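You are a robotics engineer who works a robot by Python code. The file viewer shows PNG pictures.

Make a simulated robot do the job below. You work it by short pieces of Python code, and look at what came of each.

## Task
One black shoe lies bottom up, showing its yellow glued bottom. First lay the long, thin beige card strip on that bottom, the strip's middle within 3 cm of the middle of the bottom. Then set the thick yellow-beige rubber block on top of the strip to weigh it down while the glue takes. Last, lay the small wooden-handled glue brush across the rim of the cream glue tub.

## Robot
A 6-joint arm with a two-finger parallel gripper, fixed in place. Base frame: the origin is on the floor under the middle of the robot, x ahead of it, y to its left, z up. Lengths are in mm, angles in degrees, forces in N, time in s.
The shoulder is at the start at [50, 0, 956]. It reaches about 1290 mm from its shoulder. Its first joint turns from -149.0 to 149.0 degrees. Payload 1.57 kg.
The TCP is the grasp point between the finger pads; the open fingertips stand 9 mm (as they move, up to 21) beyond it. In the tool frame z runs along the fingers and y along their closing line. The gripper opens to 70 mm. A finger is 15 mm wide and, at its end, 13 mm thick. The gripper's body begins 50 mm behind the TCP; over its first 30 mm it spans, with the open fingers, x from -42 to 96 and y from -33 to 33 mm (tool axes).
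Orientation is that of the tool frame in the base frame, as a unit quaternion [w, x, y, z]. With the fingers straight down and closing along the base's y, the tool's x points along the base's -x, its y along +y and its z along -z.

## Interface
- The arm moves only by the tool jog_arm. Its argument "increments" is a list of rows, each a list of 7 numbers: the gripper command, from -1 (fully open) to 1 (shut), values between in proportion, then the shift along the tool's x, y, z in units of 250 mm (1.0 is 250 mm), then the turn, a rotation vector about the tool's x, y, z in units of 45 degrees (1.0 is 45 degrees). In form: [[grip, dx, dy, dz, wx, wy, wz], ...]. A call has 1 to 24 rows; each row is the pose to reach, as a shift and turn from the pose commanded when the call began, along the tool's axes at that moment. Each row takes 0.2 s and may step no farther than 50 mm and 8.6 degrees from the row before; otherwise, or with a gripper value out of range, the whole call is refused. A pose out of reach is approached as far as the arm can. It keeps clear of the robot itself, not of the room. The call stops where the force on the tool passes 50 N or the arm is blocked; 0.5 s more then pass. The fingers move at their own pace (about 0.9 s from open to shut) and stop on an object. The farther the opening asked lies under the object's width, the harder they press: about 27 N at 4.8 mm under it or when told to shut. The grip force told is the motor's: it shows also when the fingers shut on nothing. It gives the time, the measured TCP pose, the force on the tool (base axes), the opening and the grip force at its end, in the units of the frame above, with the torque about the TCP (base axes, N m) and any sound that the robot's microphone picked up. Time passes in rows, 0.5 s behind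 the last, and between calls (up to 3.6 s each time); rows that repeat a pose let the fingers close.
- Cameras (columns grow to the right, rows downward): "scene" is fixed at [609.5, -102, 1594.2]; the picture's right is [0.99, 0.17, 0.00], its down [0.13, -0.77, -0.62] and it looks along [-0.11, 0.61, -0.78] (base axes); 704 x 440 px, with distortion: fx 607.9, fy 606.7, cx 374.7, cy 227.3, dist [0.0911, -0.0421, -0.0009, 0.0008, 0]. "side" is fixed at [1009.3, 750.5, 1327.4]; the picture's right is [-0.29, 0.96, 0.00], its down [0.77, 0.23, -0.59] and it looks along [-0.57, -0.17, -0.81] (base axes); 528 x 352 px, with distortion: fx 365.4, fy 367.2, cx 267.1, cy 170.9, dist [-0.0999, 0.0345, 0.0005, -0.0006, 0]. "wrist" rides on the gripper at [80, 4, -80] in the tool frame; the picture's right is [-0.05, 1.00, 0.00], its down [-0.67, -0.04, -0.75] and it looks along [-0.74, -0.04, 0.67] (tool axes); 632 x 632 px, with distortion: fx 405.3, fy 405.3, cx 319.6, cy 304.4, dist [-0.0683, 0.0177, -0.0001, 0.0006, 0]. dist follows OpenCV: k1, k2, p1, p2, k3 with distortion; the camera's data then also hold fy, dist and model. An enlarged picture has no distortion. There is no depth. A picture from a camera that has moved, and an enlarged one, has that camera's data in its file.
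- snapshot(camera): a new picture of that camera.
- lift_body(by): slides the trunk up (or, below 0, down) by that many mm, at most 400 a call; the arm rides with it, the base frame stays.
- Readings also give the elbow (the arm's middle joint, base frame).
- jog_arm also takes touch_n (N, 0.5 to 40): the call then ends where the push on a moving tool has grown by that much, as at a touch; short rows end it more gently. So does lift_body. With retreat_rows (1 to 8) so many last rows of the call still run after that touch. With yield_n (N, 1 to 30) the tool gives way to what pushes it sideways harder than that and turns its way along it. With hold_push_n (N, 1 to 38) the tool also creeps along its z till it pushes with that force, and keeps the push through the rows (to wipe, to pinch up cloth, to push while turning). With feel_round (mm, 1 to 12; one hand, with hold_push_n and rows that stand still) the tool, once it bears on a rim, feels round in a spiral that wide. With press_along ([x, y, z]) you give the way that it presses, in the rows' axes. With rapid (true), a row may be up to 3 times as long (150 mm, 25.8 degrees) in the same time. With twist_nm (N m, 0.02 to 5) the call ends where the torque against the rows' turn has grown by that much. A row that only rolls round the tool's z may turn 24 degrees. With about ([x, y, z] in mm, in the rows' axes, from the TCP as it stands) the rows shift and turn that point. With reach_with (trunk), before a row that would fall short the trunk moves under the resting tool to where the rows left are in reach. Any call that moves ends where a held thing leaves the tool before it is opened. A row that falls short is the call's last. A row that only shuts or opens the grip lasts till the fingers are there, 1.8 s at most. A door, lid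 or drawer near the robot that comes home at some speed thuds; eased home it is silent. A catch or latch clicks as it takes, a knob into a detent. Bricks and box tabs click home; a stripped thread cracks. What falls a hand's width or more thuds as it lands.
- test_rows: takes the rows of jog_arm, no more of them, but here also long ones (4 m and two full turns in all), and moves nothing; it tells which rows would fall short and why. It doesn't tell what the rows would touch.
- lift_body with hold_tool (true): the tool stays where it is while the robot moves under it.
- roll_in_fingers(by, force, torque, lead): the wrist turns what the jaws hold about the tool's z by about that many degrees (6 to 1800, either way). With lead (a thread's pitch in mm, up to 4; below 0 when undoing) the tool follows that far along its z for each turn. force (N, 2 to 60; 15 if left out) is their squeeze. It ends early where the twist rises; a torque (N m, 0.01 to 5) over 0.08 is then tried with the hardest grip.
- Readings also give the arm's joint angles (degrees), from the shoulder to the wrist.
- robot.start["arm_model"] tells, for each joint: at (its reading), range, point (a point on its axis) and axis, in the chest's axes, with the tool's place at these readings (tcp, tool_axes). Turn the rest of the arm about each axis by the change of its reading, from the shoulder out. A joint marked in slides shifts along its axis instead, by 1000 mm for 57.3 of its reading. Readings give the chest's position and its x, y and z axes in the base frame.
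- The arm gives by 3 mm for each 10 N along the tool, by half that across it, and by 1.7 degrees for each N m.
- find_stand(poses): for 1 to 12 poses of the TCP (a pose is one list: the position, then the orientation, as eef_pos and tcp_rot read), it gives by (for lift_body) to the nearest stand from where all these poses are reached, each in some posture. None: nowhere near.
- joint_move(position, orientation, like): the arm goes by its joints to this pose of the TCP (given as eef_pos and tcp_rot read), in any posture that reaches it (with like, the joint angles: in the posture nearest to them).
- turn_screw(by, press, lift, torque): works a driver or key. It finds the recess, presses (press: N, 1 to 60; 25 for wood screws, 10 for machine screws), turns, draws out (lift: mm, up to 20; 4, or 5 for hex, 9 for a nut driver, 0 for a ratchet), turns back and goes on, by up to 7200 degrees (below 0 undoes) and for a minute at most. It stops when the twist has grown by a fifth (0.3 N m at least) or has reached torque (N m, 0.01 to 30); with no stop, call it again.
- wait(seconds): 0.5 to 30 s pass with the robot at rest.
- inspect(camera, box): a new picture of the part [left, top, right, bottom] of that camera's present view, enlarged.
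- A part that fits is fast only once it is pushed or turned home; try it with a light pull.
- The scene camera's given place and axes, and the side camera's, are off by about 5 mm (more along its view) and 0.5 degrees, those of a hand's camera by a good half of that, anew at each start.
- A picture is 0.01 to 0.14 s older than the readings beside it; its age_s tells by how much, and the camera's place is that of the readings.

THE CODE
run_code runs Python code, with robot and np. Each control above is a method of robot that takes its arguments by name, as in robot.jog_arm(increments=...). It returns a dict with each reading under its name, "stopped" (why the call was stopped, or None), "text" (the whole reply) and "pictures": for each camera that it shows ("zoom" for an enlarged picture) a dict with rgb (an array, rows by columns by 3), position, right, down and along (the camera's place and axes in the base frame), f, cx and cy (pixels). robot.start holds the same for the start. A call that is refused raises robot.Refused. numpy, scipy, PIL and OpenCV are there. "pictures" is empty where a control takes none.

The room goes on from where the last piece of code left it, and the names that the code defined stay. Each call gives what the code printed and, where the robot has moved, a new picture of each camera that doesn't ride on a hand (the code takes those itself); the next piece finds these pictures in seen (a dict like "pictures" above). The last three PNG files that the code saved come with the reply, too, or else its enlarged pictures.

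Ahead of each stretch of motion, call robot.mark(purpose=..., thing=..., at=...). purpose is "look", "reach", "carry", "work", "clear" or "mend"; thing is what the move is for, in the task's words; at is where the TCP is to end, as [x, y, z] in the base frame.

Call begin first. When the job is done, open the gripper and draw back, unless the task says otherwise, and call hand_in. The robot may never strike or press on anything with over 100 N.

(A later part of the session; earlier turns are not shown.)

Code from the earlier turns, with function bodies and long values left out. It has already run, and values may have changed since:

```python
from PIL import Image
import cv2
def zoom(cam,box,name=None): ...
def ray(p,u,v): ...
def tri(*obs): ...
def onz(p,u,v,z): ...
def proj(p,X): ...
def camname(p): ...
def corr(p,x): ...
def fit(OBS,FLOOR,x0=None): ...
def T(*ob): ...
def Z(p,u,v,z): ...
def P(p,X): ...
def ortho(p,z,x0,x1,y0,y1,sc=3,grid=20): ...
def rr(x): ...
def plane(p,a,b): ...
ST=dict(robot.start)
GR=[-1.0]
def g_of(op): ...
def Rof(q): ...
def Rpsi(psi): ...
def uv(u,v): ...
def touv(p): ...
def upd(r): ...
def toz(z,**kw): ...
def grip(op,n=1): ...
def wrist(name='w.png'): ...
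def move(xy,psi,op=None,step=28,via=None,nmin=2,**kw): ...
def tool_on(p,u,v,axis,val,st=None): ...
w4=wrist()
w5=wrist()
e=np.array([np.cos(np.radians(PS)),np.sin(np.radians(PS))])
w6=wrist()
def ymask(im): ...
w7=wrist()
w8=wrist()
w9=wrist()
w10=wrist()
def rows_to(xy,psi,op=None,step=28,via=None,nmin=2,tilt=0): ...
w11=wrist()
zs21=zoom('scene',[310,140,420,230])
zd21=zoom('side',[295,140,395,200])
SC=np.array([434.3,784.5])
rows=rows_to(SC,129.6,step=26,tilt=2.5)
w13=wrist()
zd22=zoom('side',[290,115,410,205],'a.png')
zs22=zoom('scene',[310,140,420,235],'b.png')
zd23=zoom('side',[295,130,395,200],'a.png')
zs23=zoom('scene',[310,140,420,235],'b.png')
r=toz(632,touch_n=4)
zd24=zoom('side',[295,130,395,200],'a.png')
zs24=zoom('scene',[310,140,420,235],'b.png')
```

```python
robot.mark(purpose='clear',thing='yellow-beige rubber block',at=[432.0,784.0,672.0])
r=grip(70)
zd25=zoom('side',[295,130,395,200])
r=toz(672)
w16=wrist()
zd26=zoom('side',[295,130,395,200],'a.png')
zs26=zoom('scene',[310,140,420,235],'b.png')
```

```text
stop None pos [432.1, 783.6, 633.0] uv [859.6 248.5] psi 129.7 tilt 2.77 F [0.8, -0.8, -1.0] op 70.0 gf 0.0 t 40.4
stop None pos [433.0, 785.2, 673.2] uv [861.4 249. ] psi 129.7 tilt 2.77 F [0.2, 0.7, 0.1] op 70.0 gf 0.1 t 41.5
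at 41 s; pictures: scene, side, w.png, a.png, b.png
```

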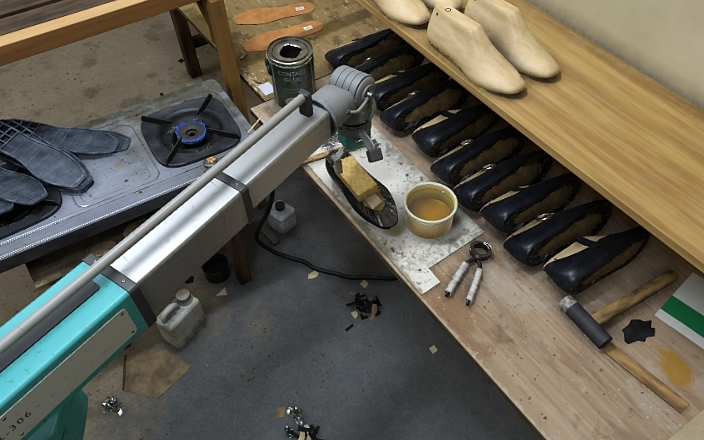

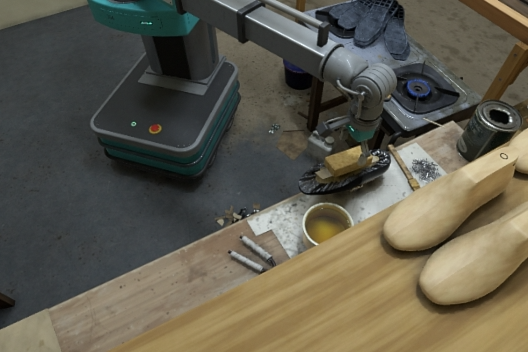

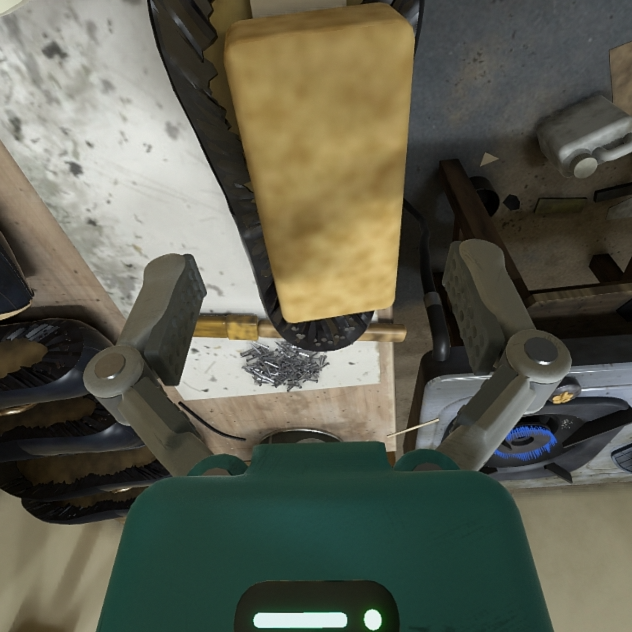

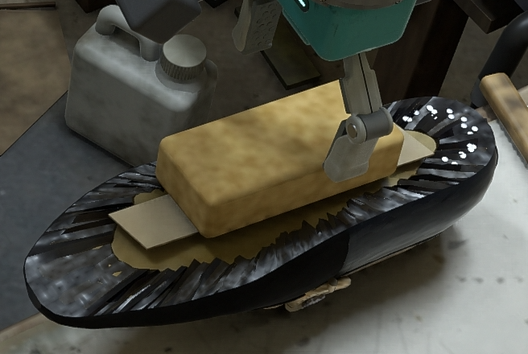

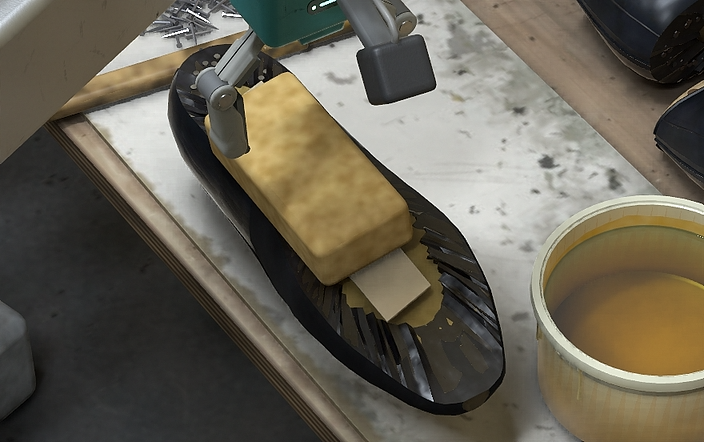

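```python
Image.fromarray(np.hstack([zd24['rgb'],zd25['rgb'],zd26['rgb']])).save('a.png')
zd27=zoom('side',[305,135,393,195])
zs27=zoom('scene',[325,145,405,220])
Image.fromarray(cv2.resize(zd27['rgb'],None,fx=2,fy=2,interpolation=cv2.INTER_CUBIC)).save('b.png')
Image.fromarray(cv2.resize(zs27['rgb'],None,fx=2,fy=2,interpolation=cv2.INTER_CUBIC)).save('c.png')
print('free',T((zs22,428,286),(zd22,152,250)),T((zs22,383,316),(zd22,123,219)))
print('touch',T((zs23,430,291),(zd23,142,249)),T((zs23,385,321),(zd23,107,210)))
print('press',T((zs24,430,293),(zd24,141,251)),T((zs24,385,324),(zd24,106,211)))
print('now',T((zs26,431,286),(zd26,146,249)),T((zs26,388,321),(zd26,108,213)))
```

```text
free (array([492.7, 732. , 618.9]), [0.2, 0.2]) (array([475.5, 710.1, 620. ]), [0.3, 0.3])
touch (array([493.9, 730.5, 617.4]), [0.3, 0.3]) (array([476.4, 709.6, 617.3]), [0.1, 0.1])
press (array([494. , 730.3, 616. ]), [0.4, 0.4]) (array([476.4, 709.1, 616. ]), [0.0, 0.0])
now (array([494.1, 732.4, 618.6]), [0.4, 0.4]) (array([477.7, 710.4, 616.7]), [0.1, 0.1])
at 41 s; pictures: a.png, b.png, c.png
```

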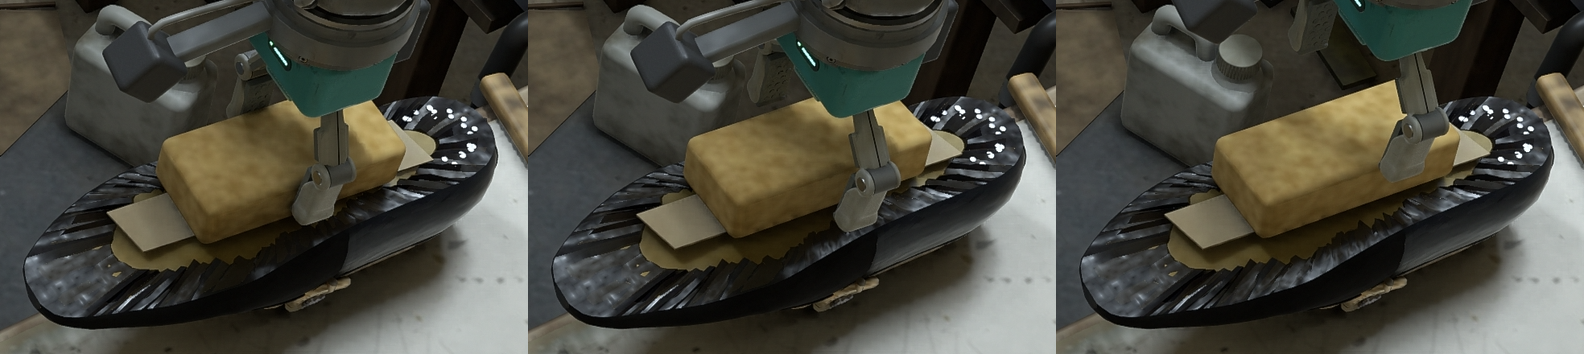

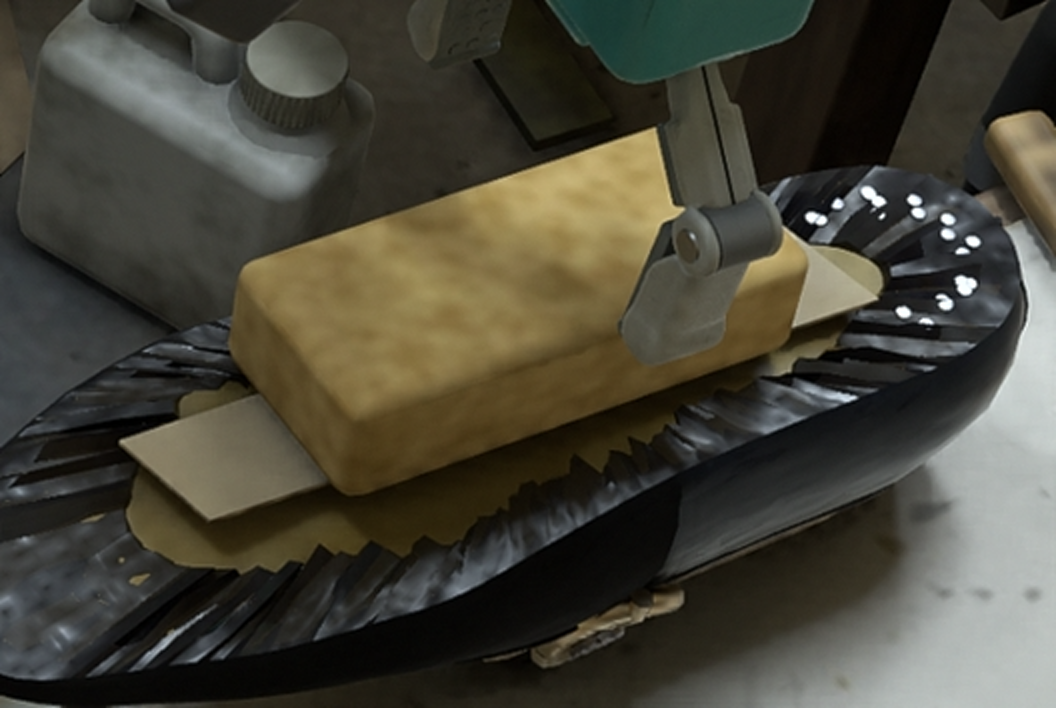

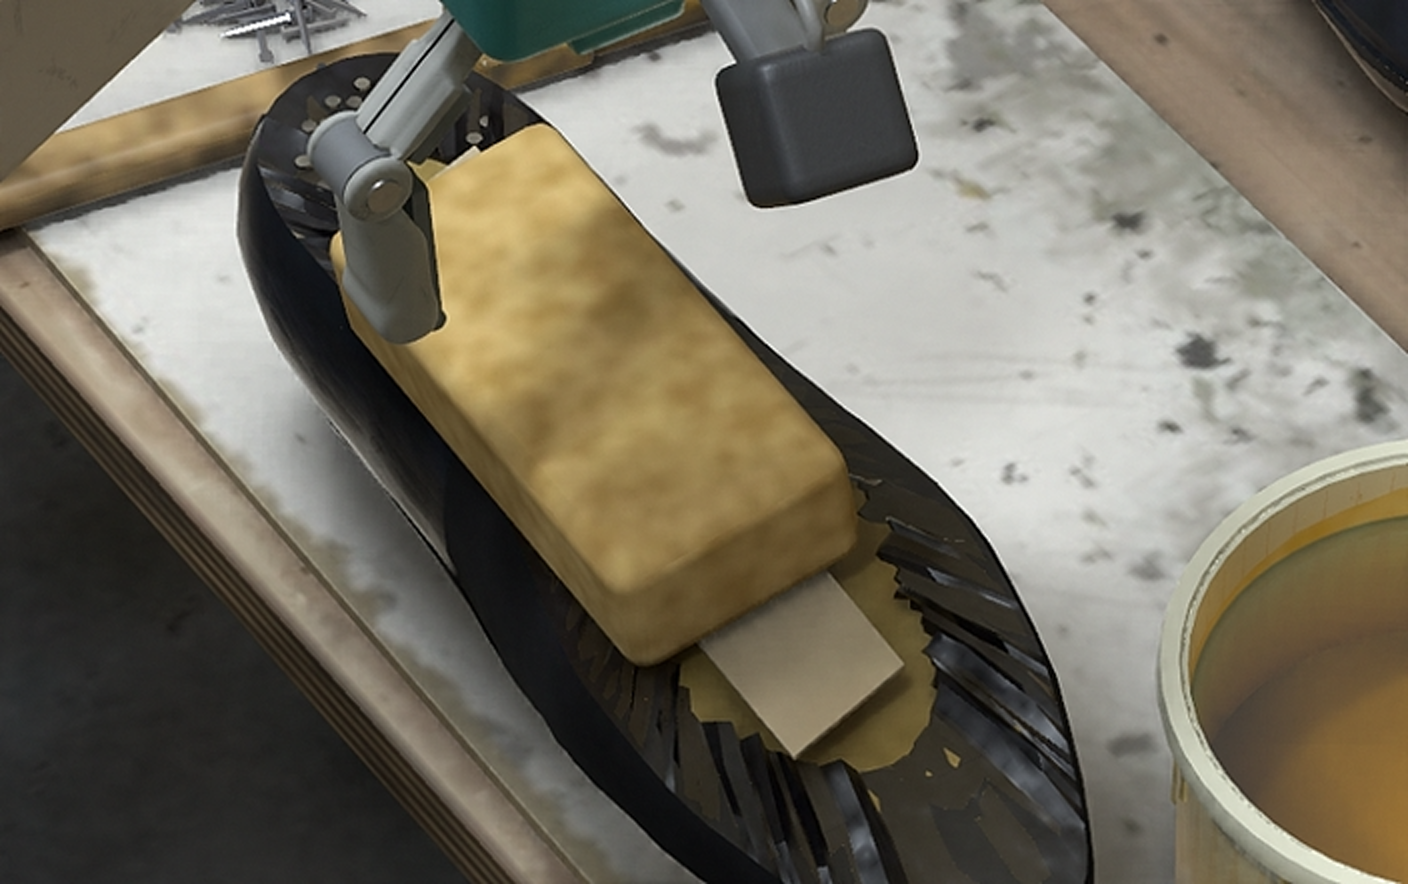

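```python
robot.mark(purpose='mend',thing='rubber block on the card strip',at=[432.0,789.0,630.0])
r=toz(635)
assert r['stopped'] is None
r=grip(42)
w17=wrist()
zd28=zoom('side',[295,130,395,200],'a.png')
zs28=zoom('scene',[310,140,420,235],'b.png')
```

```text
stop None pos [430.9, 784.2, 635.0] uv [859.2 249.8] psi 129.7 tilt 2.77 F [-0.6, 0.5, -0.3] op 70.0 gf 0.1 t 42.6
stop None pos [430.5, 784.0, 635.2] uv [858.8 250. ] psi 129.7 tilt 2.77 F [-1.1, -1.1, 1.9] op 51.3 gf 23.8 t 43.6
at 44 s; pictures: scene, side, w.png, a.png, b.png
```

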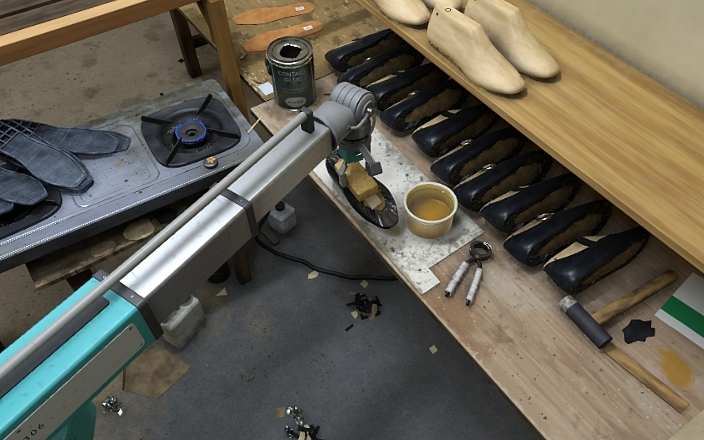

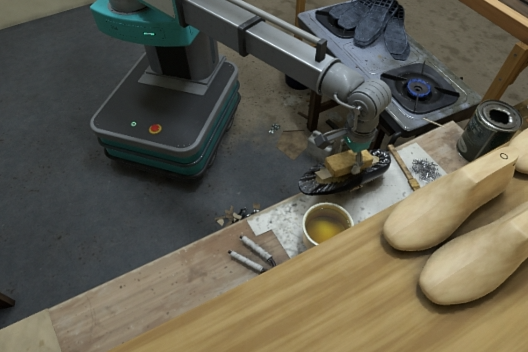

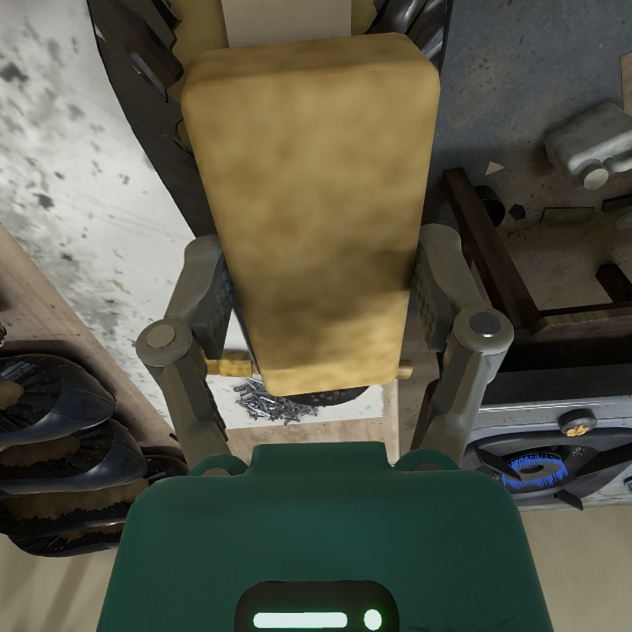

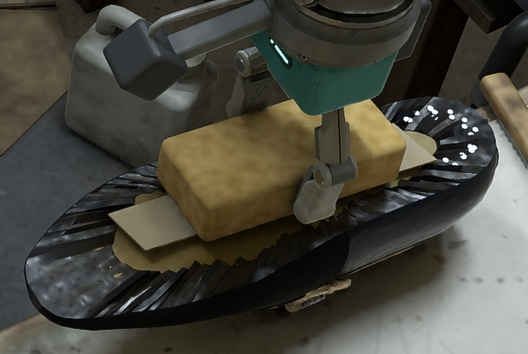

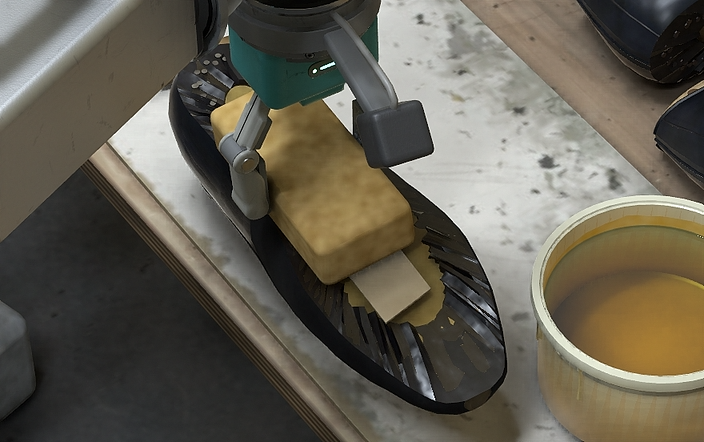

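```python
r=toz(643);print(r['text'])
w18=wrist()
zd29=zoom('side',[295,130,395,200],'a.png')
zs29=zoom('scene',[310,140,420,235],'b.png')
```

```text
stop None pos [431.4, 783.1, 642.2] uv [858.8 248.7] psi 129.7 tilt 2.77 F [-0.4, 0.3, -1.4] op 51.3 gf 23.4 t 44.4
clock: 44.4
eef_pos: [431.4, 783.1, 642.2]
tcp_rot: [0.01, 0.905, -0.425, 0.022]
contact_force: [-0.4, 0.3, -1.4]
wrist_torque: [0.02, 0.03, -0.01]
opening: 51.3
gripper_force: 23.4
joint angles: [-64.6, 0.0, 11.3, 11.3, -2.5, -91.1, -65.0]
elbow: [383.0, 700.1, 827.1]
trunk travel left (down, up): [-323.0, 647.0]
chest position: [-0.0, -0.1, 826.3]
chest axes: [[1.0, 0.0, -0.0001], [0.0, 1.0, -0.0002], [0.0001, 0.0002, 1.0]]
at 44 s; pictures: scene, side, w.png, a.png, b.png
```

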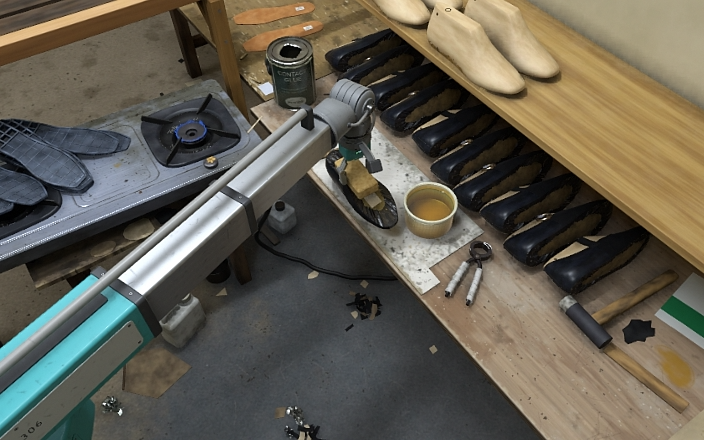

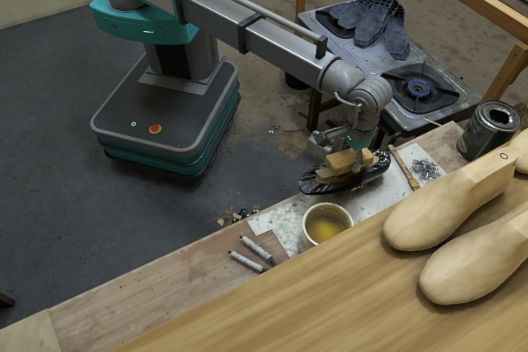

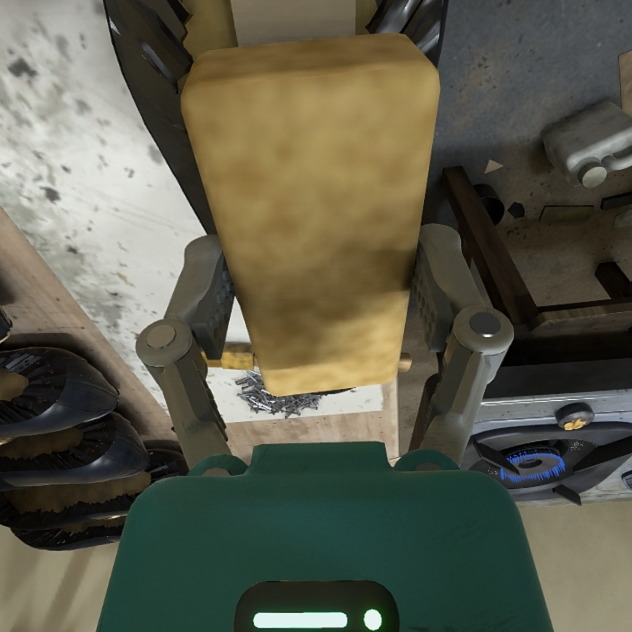

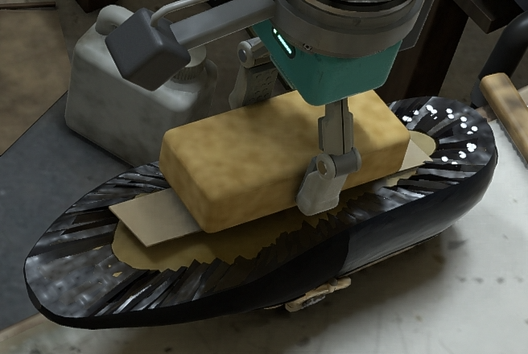

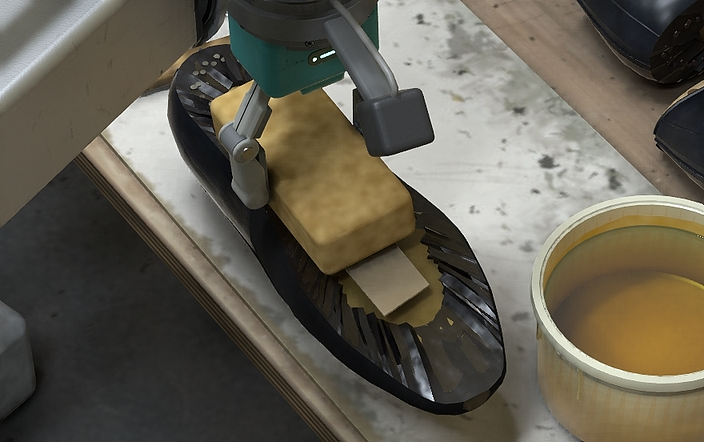

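```python
def crop(p,b,s=8): return cv2.resize(p['rgb'][b[1]:b[3],b[0]:b[2]],None,fx=s,fy=s,interpolation=cv2.INTER_CUBIC)
Image.fromarray(np.vstack([crop(p,(262,198,382,238),6) for p in (w5,w7,w8,w9)])).save('a.png')
def edge_col(p,row,c0,c1):
    g=p['rgb'][row-2:row+3,c0:c1].astype(float).mean((0,2));d=np.abs(np.diff(g));i=d.argmax();w=d[max(0,i-1):i+2];return c0+0.5+(w*np.arange(max(0,i-1),max(0,i-1)+len(w))).sum()/w.sum()
def edge_row(p,col,r0,r1):
    g=p['rgb'][r0:r1,col-1:col+2,2].astype(float).mean(1);d=np.diff(g);i=d.argmax();w=np.clip(d[max(0,i-1):i+2],0,None);return r0+0.5+(w*np.arange(max(0,i-1),max(0,i-1)+len(w))).sum()/w.sum()
for p in (w4,w5,w6,w7,w8,w9):
    print(['%.2f'%x for x in (edge_col(p,420,355,368),edge_col(p,420,299,311),edge_row(p,300,212,232),edge_row(p,355,202,220))])
for a in ((277,394),(385,384),(207,53),(404,34)): print(tool_on(w18,*a,0,-54 if a[1]>300 else 53))
for a in ((277,393),(385,390),(209,48),(406,36)): print(tool_on(w13,*a,0,-54 if a[1]>300 else 53))
Image.fromarray(crop(w11,(260,280,450,450),5)).save('b.png')
```

```text
['360.79', '304.18', '220.25', '210.16']
['360.71', '304.26', '220.37', '210.12']
['360.73', '304.14', '222.49', '209.50']
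['361.22', '304.00', '220.30', '207.79']
['359.86', '303.83', '219.76', '207.69']
['359.85', '303.81', '219.77', '209.23']
[-54.  -20.9  -6. ]
[-54.   19.4  -3.2]
[ 53.  -23.4  17.7]
[53.  20.3 21.6]
[-54.  -21.3 -30. ]
[-54.   19.  -30.1]
[ 53.  -24.8  -0.9]
[53.  20.5 -2. ]
at 44 s; pictures: a.png, b.png
```

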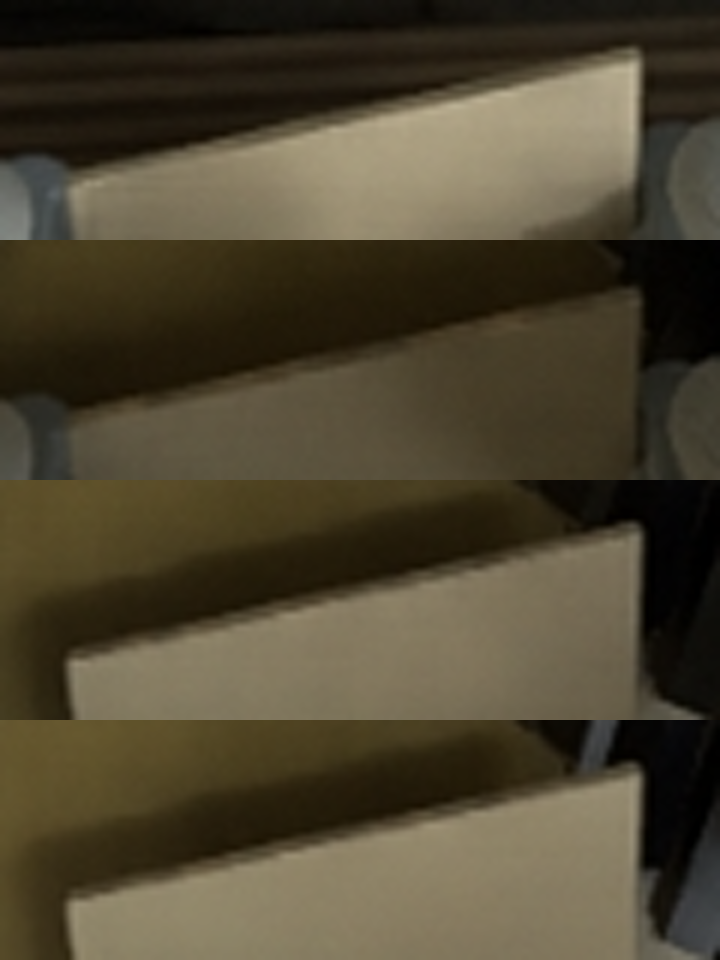

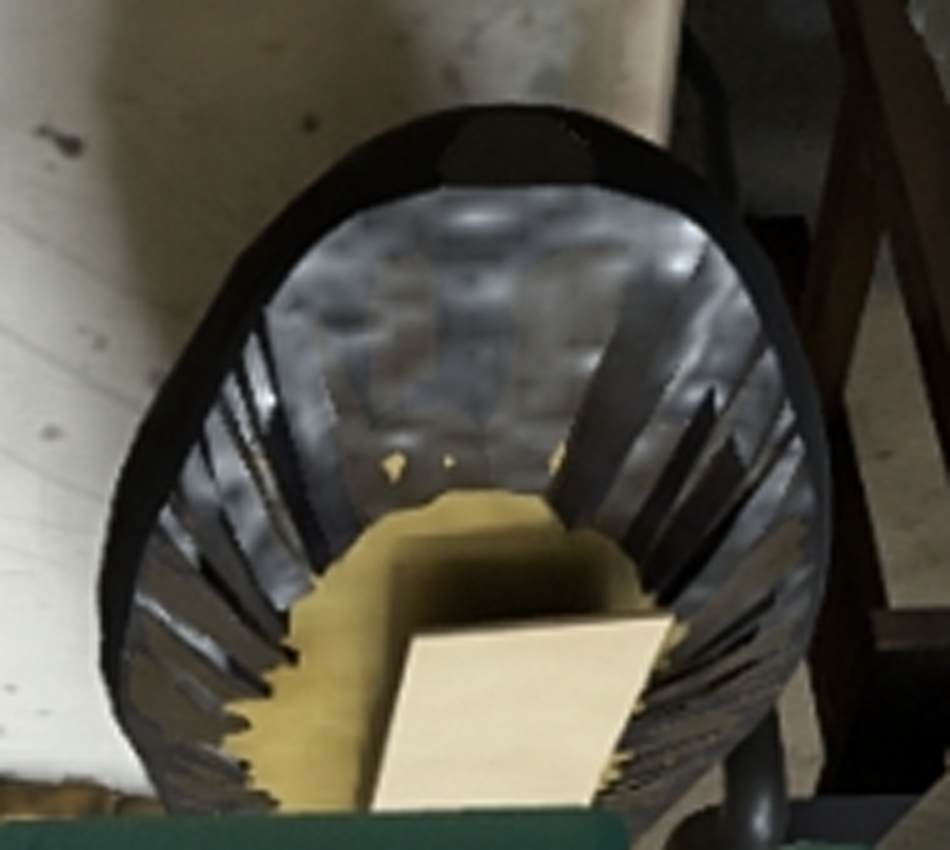

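```python
def stripline(p,z,rows=(8,20,32)):
    out=[]
    for row in rows:
        g=p['rgb'][row-2:row+3,:,2].astype(float).mean(0)
        a=215+np.diff(g[215:275]).argmax()+.5;b=335+(-np.diff(g[335:385])).argmax()+.5
        A=Z(p,a,row,z);Bq=Z(p,b,row,z);m=(A+Bq)/2-np.array(ST['eef_pos'])
        out.append((a,b,np.linalg.norm(A-Bq),m[:2]@e,m[:2]@np.array([-e[1],e[0]])))
    return np.array(out)
e=np.array([np.cos(np.radians(129.7)),np.sin(np.radians(129.7))])
print(stripline(w18,617.5))
# strip corners from the earlier full wrist view
for a,z in (((277,207),619.3),((365,186),619.7),((309,428),608),((359,424),608.3)): 
    X=Z(w10,*a,z);print(X,(X[:2]-SC)@e,(X[:2]-SC)@np.array([-e[1],e[0]]))
print((np.array(ST['eef_pos'][:2])-SC)@e,(np.array(ST['eef_pos'][:2])-SC)@np.array([-e[1],e[0]]))
```

```text
[[231.5 355.5  28.1 -59.5  -4.1]
 [233.5 354.5  27.9 -57.2  -4.2]
 [235.5 354.5  27.9 -54.7  -4.2]]
[494.7 734.3 619.3] -77.17530693064884 -14.400146139637378
[477.2 712.2 619.7] -83.02847337516579 13.127633198226127
[396.3 857.7 608. ] 80.62297367724707 -17.4960789480921
[375.5 835.4 608.3] 76.73703726070453 12.74569024255756
0.7752672937296193 3.1255336541578447
at 44 s; pictures: none, as the robot has not moved
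```

```python
R0=Rof(ST['tcp_rot']);n=np.array([-e[1],e[0]])
d=np.r_[-15*e-4.7*n,0.3];dl=R0.T@d
tg=np.array(ST['eef_pos'])+d
robot.mark(purpose='mend',thing='rubber block on the card strip',at=[float(tg[0]),float(tg[1]),631.0])
rows=[[GR[0]]+[float(x) for x in dl*s/250]+[-4.2*s/45,-0.9*s/45,0] for s in (.26,.74,1)]
r=upd(robot.jog_arm(increments=rows))
r=toz(634.5,touch_n=3)
w19=wrist()
zd30=zoom('side',[295,130,395,200],'a.png')
zs30=zoom('scene',[310,140,420,235],'b.png')
```

```text
stop None pos [445.3, 776.4, 642.4] uv [863.9 234.1] psi 129.6 tilt 4.59 F [-0.7, -0.2, -1.5] op 51.3 gf 23.4 t 45.5
stop the force on the tool changed by as much as was asked; the commanded pose is now the measured one pos [446.2, 776.0, 636.0] uv [864.2 233.2] psi 129.9 tilt 4.36 F [-0.8, -0.7, 2.0] op 51.3 gf 23.4 t 46.8
at 47 s; pictures: scene, side, w.png, a.png, b.png
```

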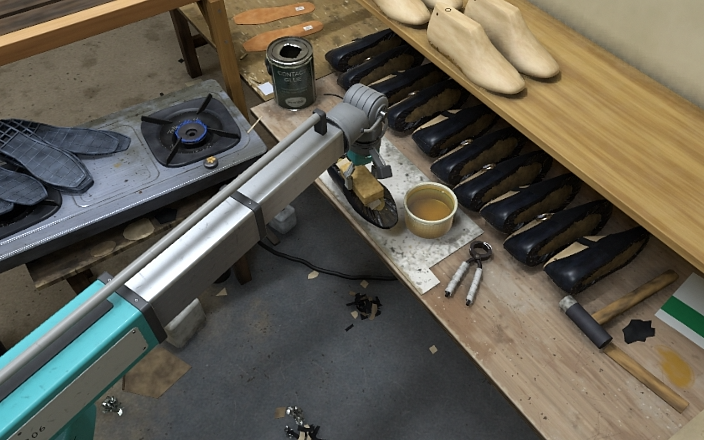

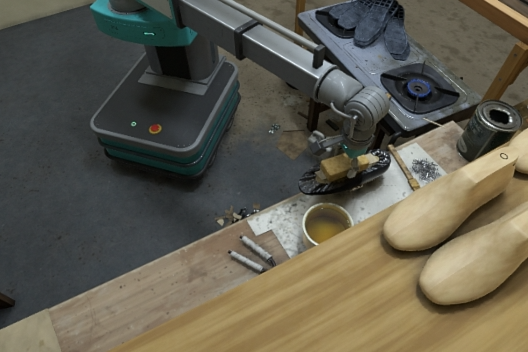

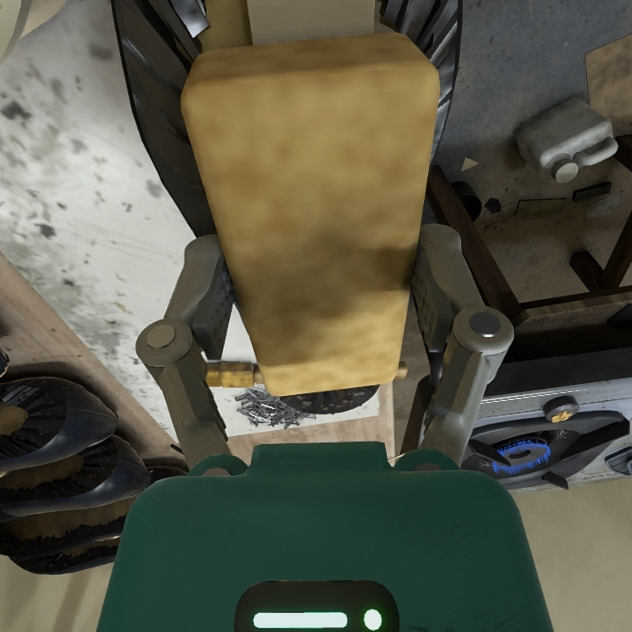

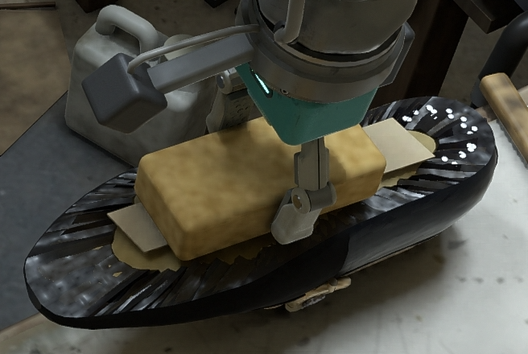

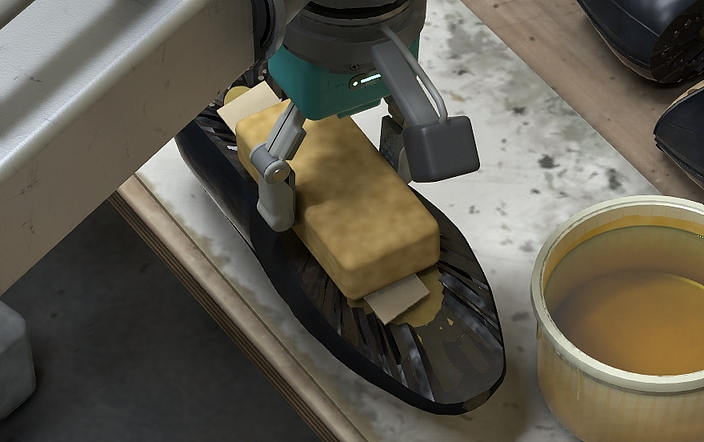

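```python
robot.mark(purpose='work',thing='rubber block on the card strip',at=[446.0,776.0,631.0])
r=upd(robot.lift_body(by=-6.0,touch_n=11));print(r['text'])
w20=wrist()
zd31=zoom('side',[295,130,395,200],'a.png')
zs31=zoom('scene',[310,140,420,235],'b.png')
```

```text
stop the force on the tool changed by as much as was asked; the commanded pose is now the measured one pos [446.0, 776.6, 633.2] uv [864.5 233.8] psi 129.9 tilt 4.36 F [0.4, 0.3, 4.7] op 50.8 gf 22.2 t 47.9
clock: 47.9
eef_pos: [446.0, 776.6, 633.2]
tcp_rot: [0.038, 0.905, -0.424, -0.001]
contact_force: [0.4, 0.3, 4.7]
wrist_torque: [0.07, 0.06, -0.02]
opening: 50.8
gripper_force: 22.2
joint angles: [-62.9, 0.0, 11.6, 11.6, 0.1, -94.3, -66.7]
elbow: [408.8, 698.1, 818.6]
trunk travel left (down, up): [-314.0, 656.0]
chest position: [-1.1, -0.9, 819.5]
chest axes: [[1.0, 0.0, 0.0001], [0.0, 1.0, 0.0001], [-0.0001, -0.0001, 1.0]]
stopped: the force on the tool changed by as much as was asked; the commanded pose is now the measured one
at 48 s; pictures: scene, side, w.png, a.png, b.png
```

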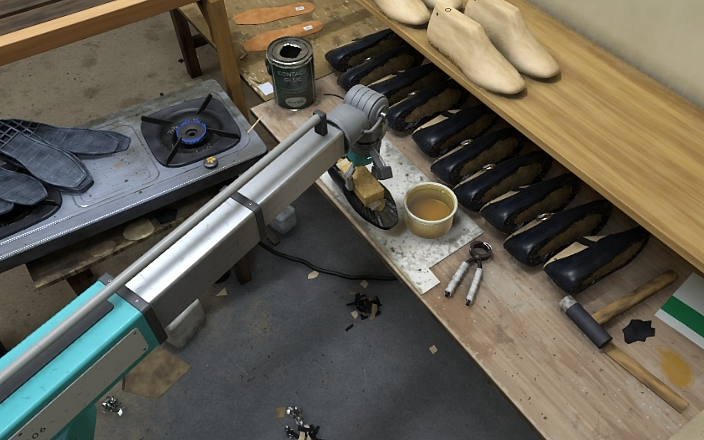

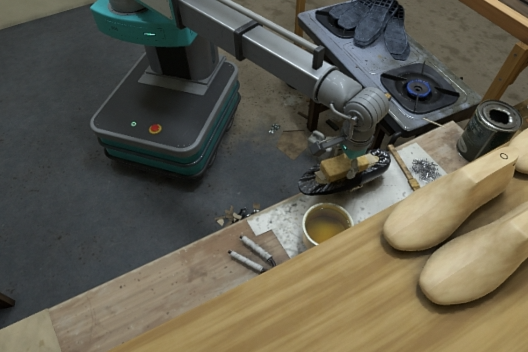

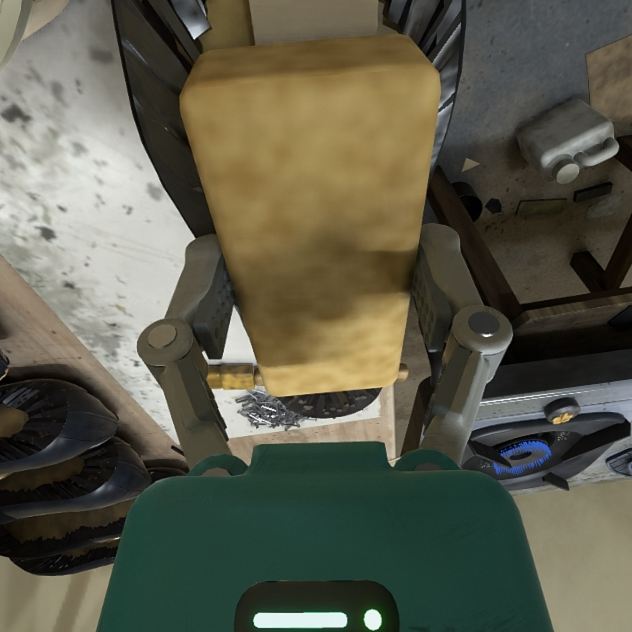

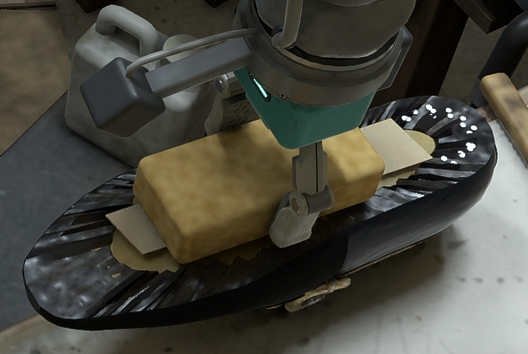

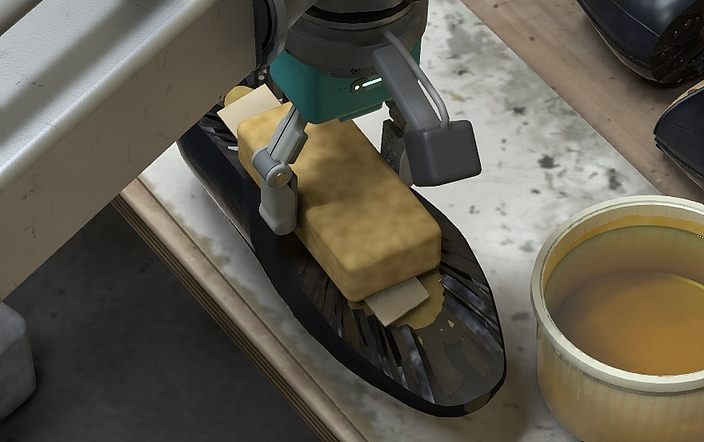

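```python
robot.mark(purpose='clear',thing='yellow-beige rubber block',at=[446.0,776.0,675.0])
r=grip(70)
w21=wrist()
zd32=zoom('side',[295,130,395,200],'a.png')
zs32=zoom('scene',[310,140,420,235],'b.png')
```

```text
stop None pos [446.0, 776.5, 633.1] uv [864.4 233.7] psi 129.9 tilt 4.36 F [-0.7, -0.1, -0.4] op 69.9 gf 0.0 t 49.0
at 49 s; pictures: scene, side, w.png, a.png, b.png
```

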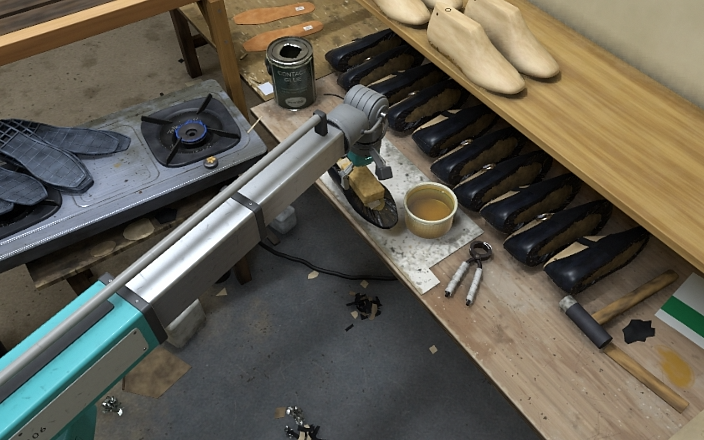

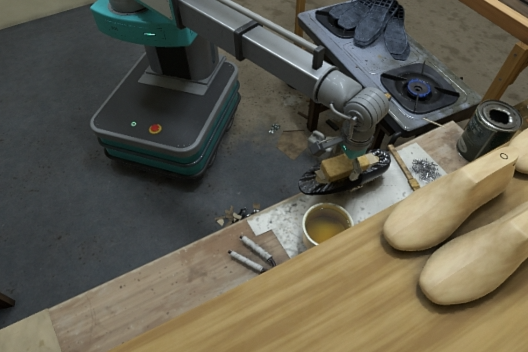

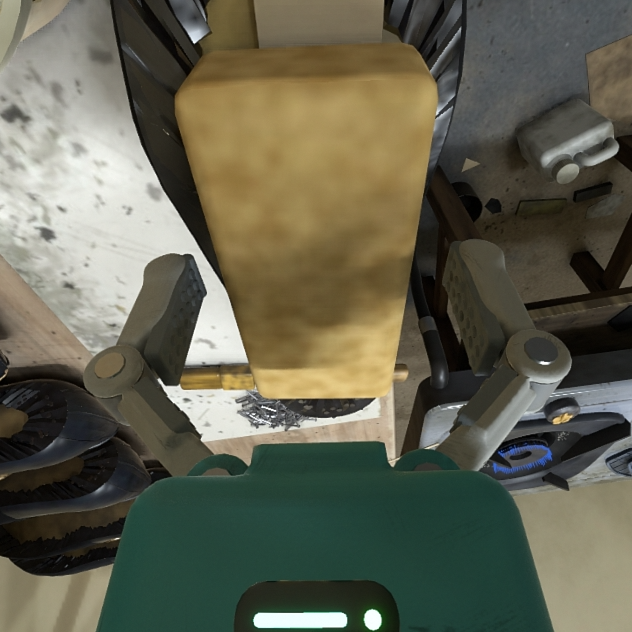

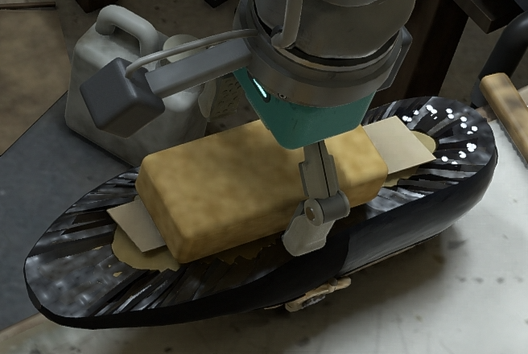

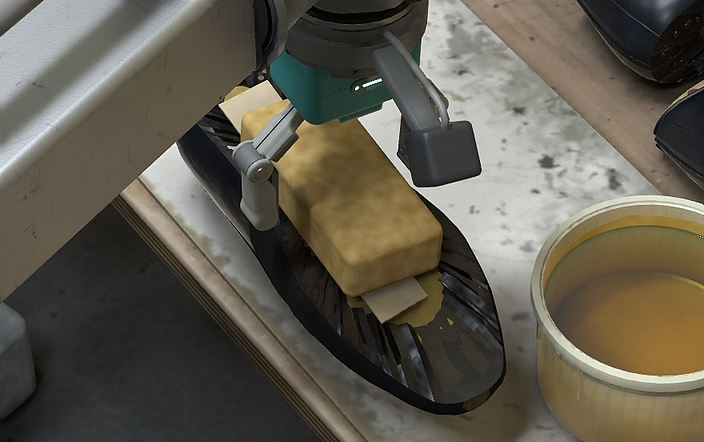

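```python
for nm,(a,b),pts in (('touch',(zs30,zd30),[((430,293),(143,251)),((385,323),(107,212)),((217,108),(394,118)),((264,82),(436,157))]),
   ('press',(zs31,zd31),[((430,296),(142,254)),((386,326),(106,214)),((217,110),(392,119)),((264,84),(432,158))]),
   ('now',(zs32,zd32),[((427,295),(143,252)),((382,322),(106,208)),((218,103),(396,115)),((266,81),(437,158))])):
    print(nm,[T((a,*p),(b,*q)) for p,q in pts])
print('free heel',T((zs21,211,121),(zd21,396,94)),T((zs21,261,91),(zd21,438,134)))
print('fleck',T((zs32,451,322),(zd32,117,274)))
zd33=zoom('side',[305,135,393,195])
zs33=zoom('scene',[325,145,405,220])
Image.fromarray(cv2.resize(zd33['rgb'],None,fx=2.4,fy=2.4,interpolation=cv2.INTER_CUBIC)).save('b.png')
Image.fromarray(cv2.resize(zs33['rgb'],None,fx=2,fy=2,interpolation=cv2.INTER_CUBIC)).save('c.png')
```

```text
touch [(array([493.7, 731. , 615.5]), [0.1, 0.1]), (array([476.4, 709.8, 615.7]), [0.1, 0.1]), (array([372.9, 834.9, 610.2]), [0.4, 0.4]), (array([391.4, 857.9, 608.8]), [0.1, 0.1])]
press [(array([493.9, 730.9, 613.4]), [0.3, 0.3]), (array([476.8, 709.4, 614.3]), [0.0, 0.0]), (array([373.1, 834.2, 609.4]), [0.5, 0.5]), (array([391.9, 856.3, 608.6]), [0.3, 0.3])]
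now [(array([492.5, 731.2, 613.4]), [0.4, 0.4]), (array([475.2, 708.9, 617.2]), [0.2, 0.2]), (array([373.5, 835.3, 613.4]), [0.4, 0.4]), (array([392.3, 858.4, 609.3]), [0.2, 0.2])]
free heel (array([373.5, 834.2, 607. ]), [0.0, 0.0]) (array([392.7, 856.6, 607.2]), [0.1, 0.1])
fleck (array([505. , 721.7, 608. ]), [0.1, 0.1])
at 49 s; pictures: b.png, c.png
```

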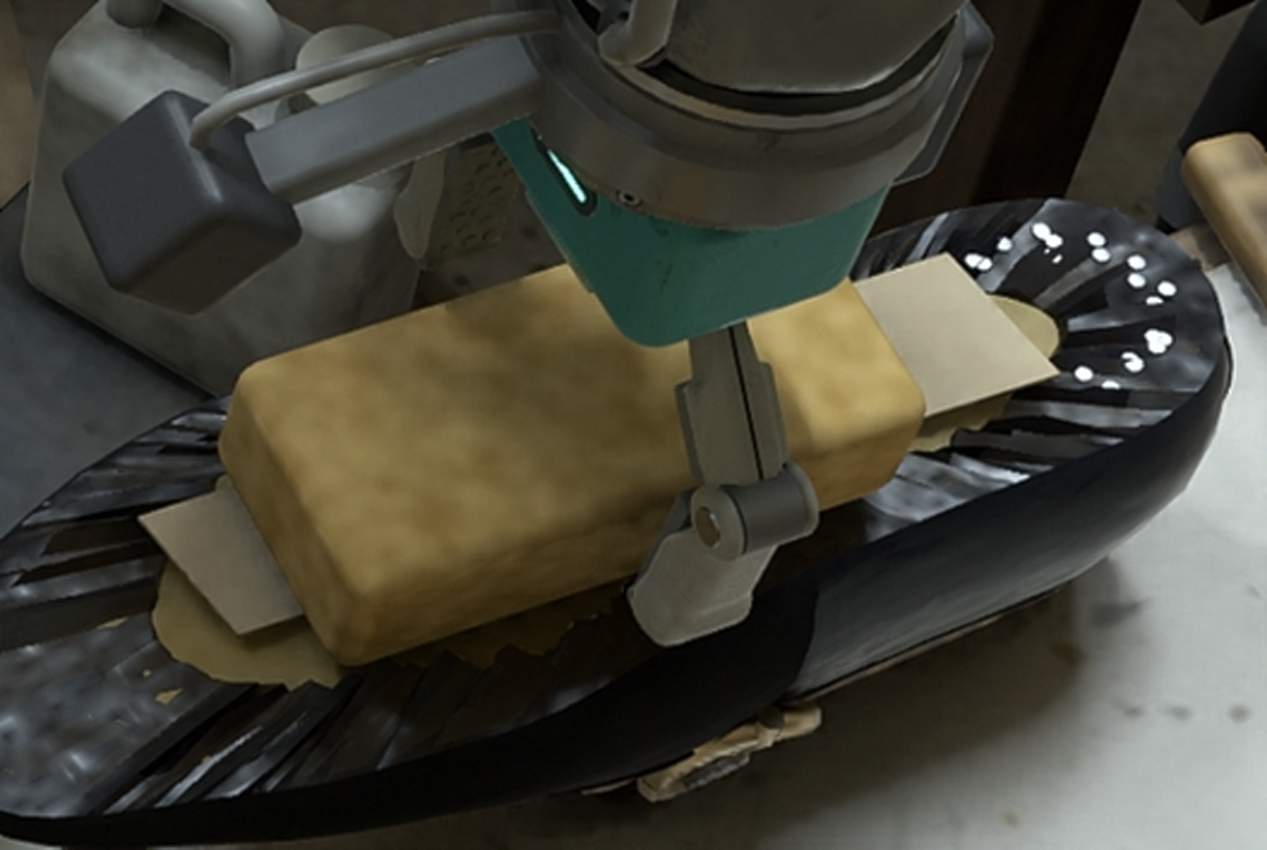

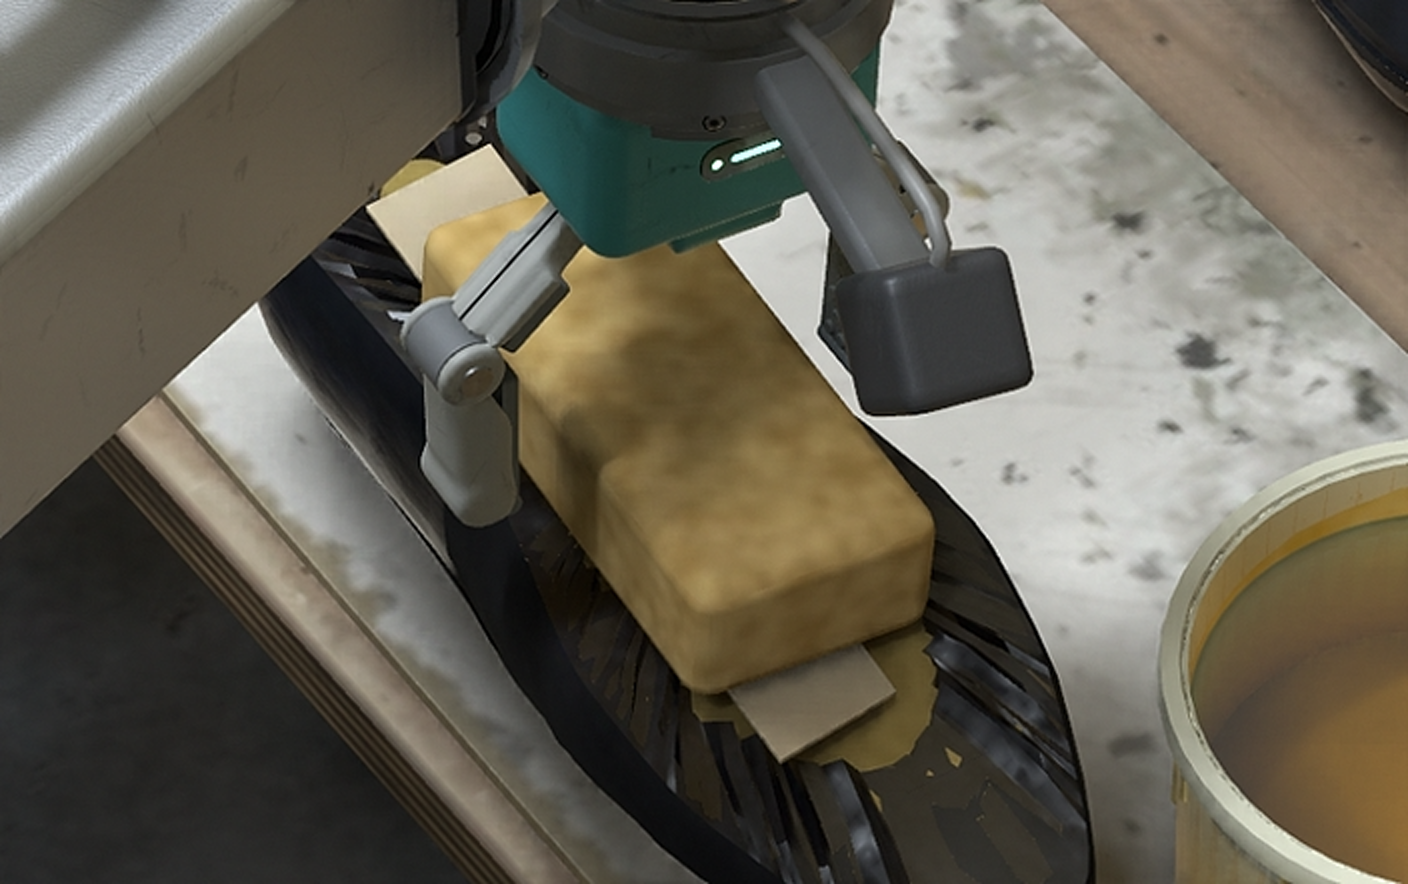

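```python
for a in ((270,397),(380,398),(205,52),(408,43)): print(tool_on(w21,*a,0,-55 if a[1]>300 else 52))
def blockedges(p,rows=(120,150,180,210)):
    out=[]
    f=p['rgb'].astype(float);y=f[...,0]-f[...,2]
    for row in rows:
        g=y[row-1:row+2].mean(0)
        a=160+np.diff(g[160:240]).argmax()+.5;b=400+(-np.diff(g[400:450])).argmax()+.5
        A=tool_on(p,a,row,2,-6);Bq=tool_on(p,b,row,2,-6);out.append((a,b,A[0],A[1],Bq[1],(A[1]+Bq[1])/2))
    return np.array(out)
print(blockedges(w21))
for a in ((259,47),(383,42)): print(tool_on(w21,*a,0,52.5))
```

```text
[-55.  -23.7  -8.2]
[-55.   17.1  -9.9]
[ 52.  -25.4  21.8]
[52.  20.9 17.8]
[[176.5 434.5  48.1 -26.3  23.   -1.7]
 [185.5 429.5  41.9 -26.4  22.8  -1.8]
 [193.5 425.5  35.  -26.7  22.9  -1.9]
 [202.5 420.5  27.3 -26.8  22.7  -2.1]]
[ 52.5 -12.4  20.2]
[52.5 15.3 17.7]
at 49 s; pictures: none, as the robot has not moved
```

```python
robot.mark(purpose='mend',thing='rubber block on the card strip',at=[422.0,799.0,635.0])
R0=Rof(ST['tcp_rot'])
dl=R0.T@np.r_[-1.5*n,1.1]
rows=[[-1]+[float(x) for x in dl*s/250]+[-3.3*s/45,0,0] for s in (.5,1)]
rows.append([g_of(42)]+rows[-1][1:])
r=upd(robot.jog_arm(increments=rows));GR[0]=g_of(42)
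assert 48<r['opening']<54
r=toz(643.5)
w22=wrist()
zd34=zoom('side',[295,130,395,200],'a.png')
zs34=zoom('scene',[310,140,420,235],'b.png')
print(blockedges(w22));print(stripline(w22,618.5))
```

```text
stop None pos [447.2, 776.9, 634.4] uv [865.6 233.1] psi 129.8 tilt 7.45 F [1.2, 0.3, 1.5] op 50.6 gf 26.7 t 51.1
stop None pos [447.2, 778.2, 642.9] uv [866.5 234.1] psi 129.8 tilt 7.34 F [0.6, 0.0, -1.6] op 50.6 gf 26.6 t 51.9
[[185.5 439.5  48.8 -24.9  23.2  -0.9]
 [193.5 434.5  42.7 -25.   23.1  -1. ]
 [202.5 430.5  35.9 -25.   23.2  -0.9]
 [210.5 424.5  28.3 -25.2  22.9  -1.2]]
[[254.5 375.5  27.5 -59.7   3.5]
 [255.5 375.5  27.8 -57.4   3.5]
 [256.5 374.5  27.8 -54.9   3.3]]
at 52 s; pictures: scene, side, w.png, a.png, b.png
```

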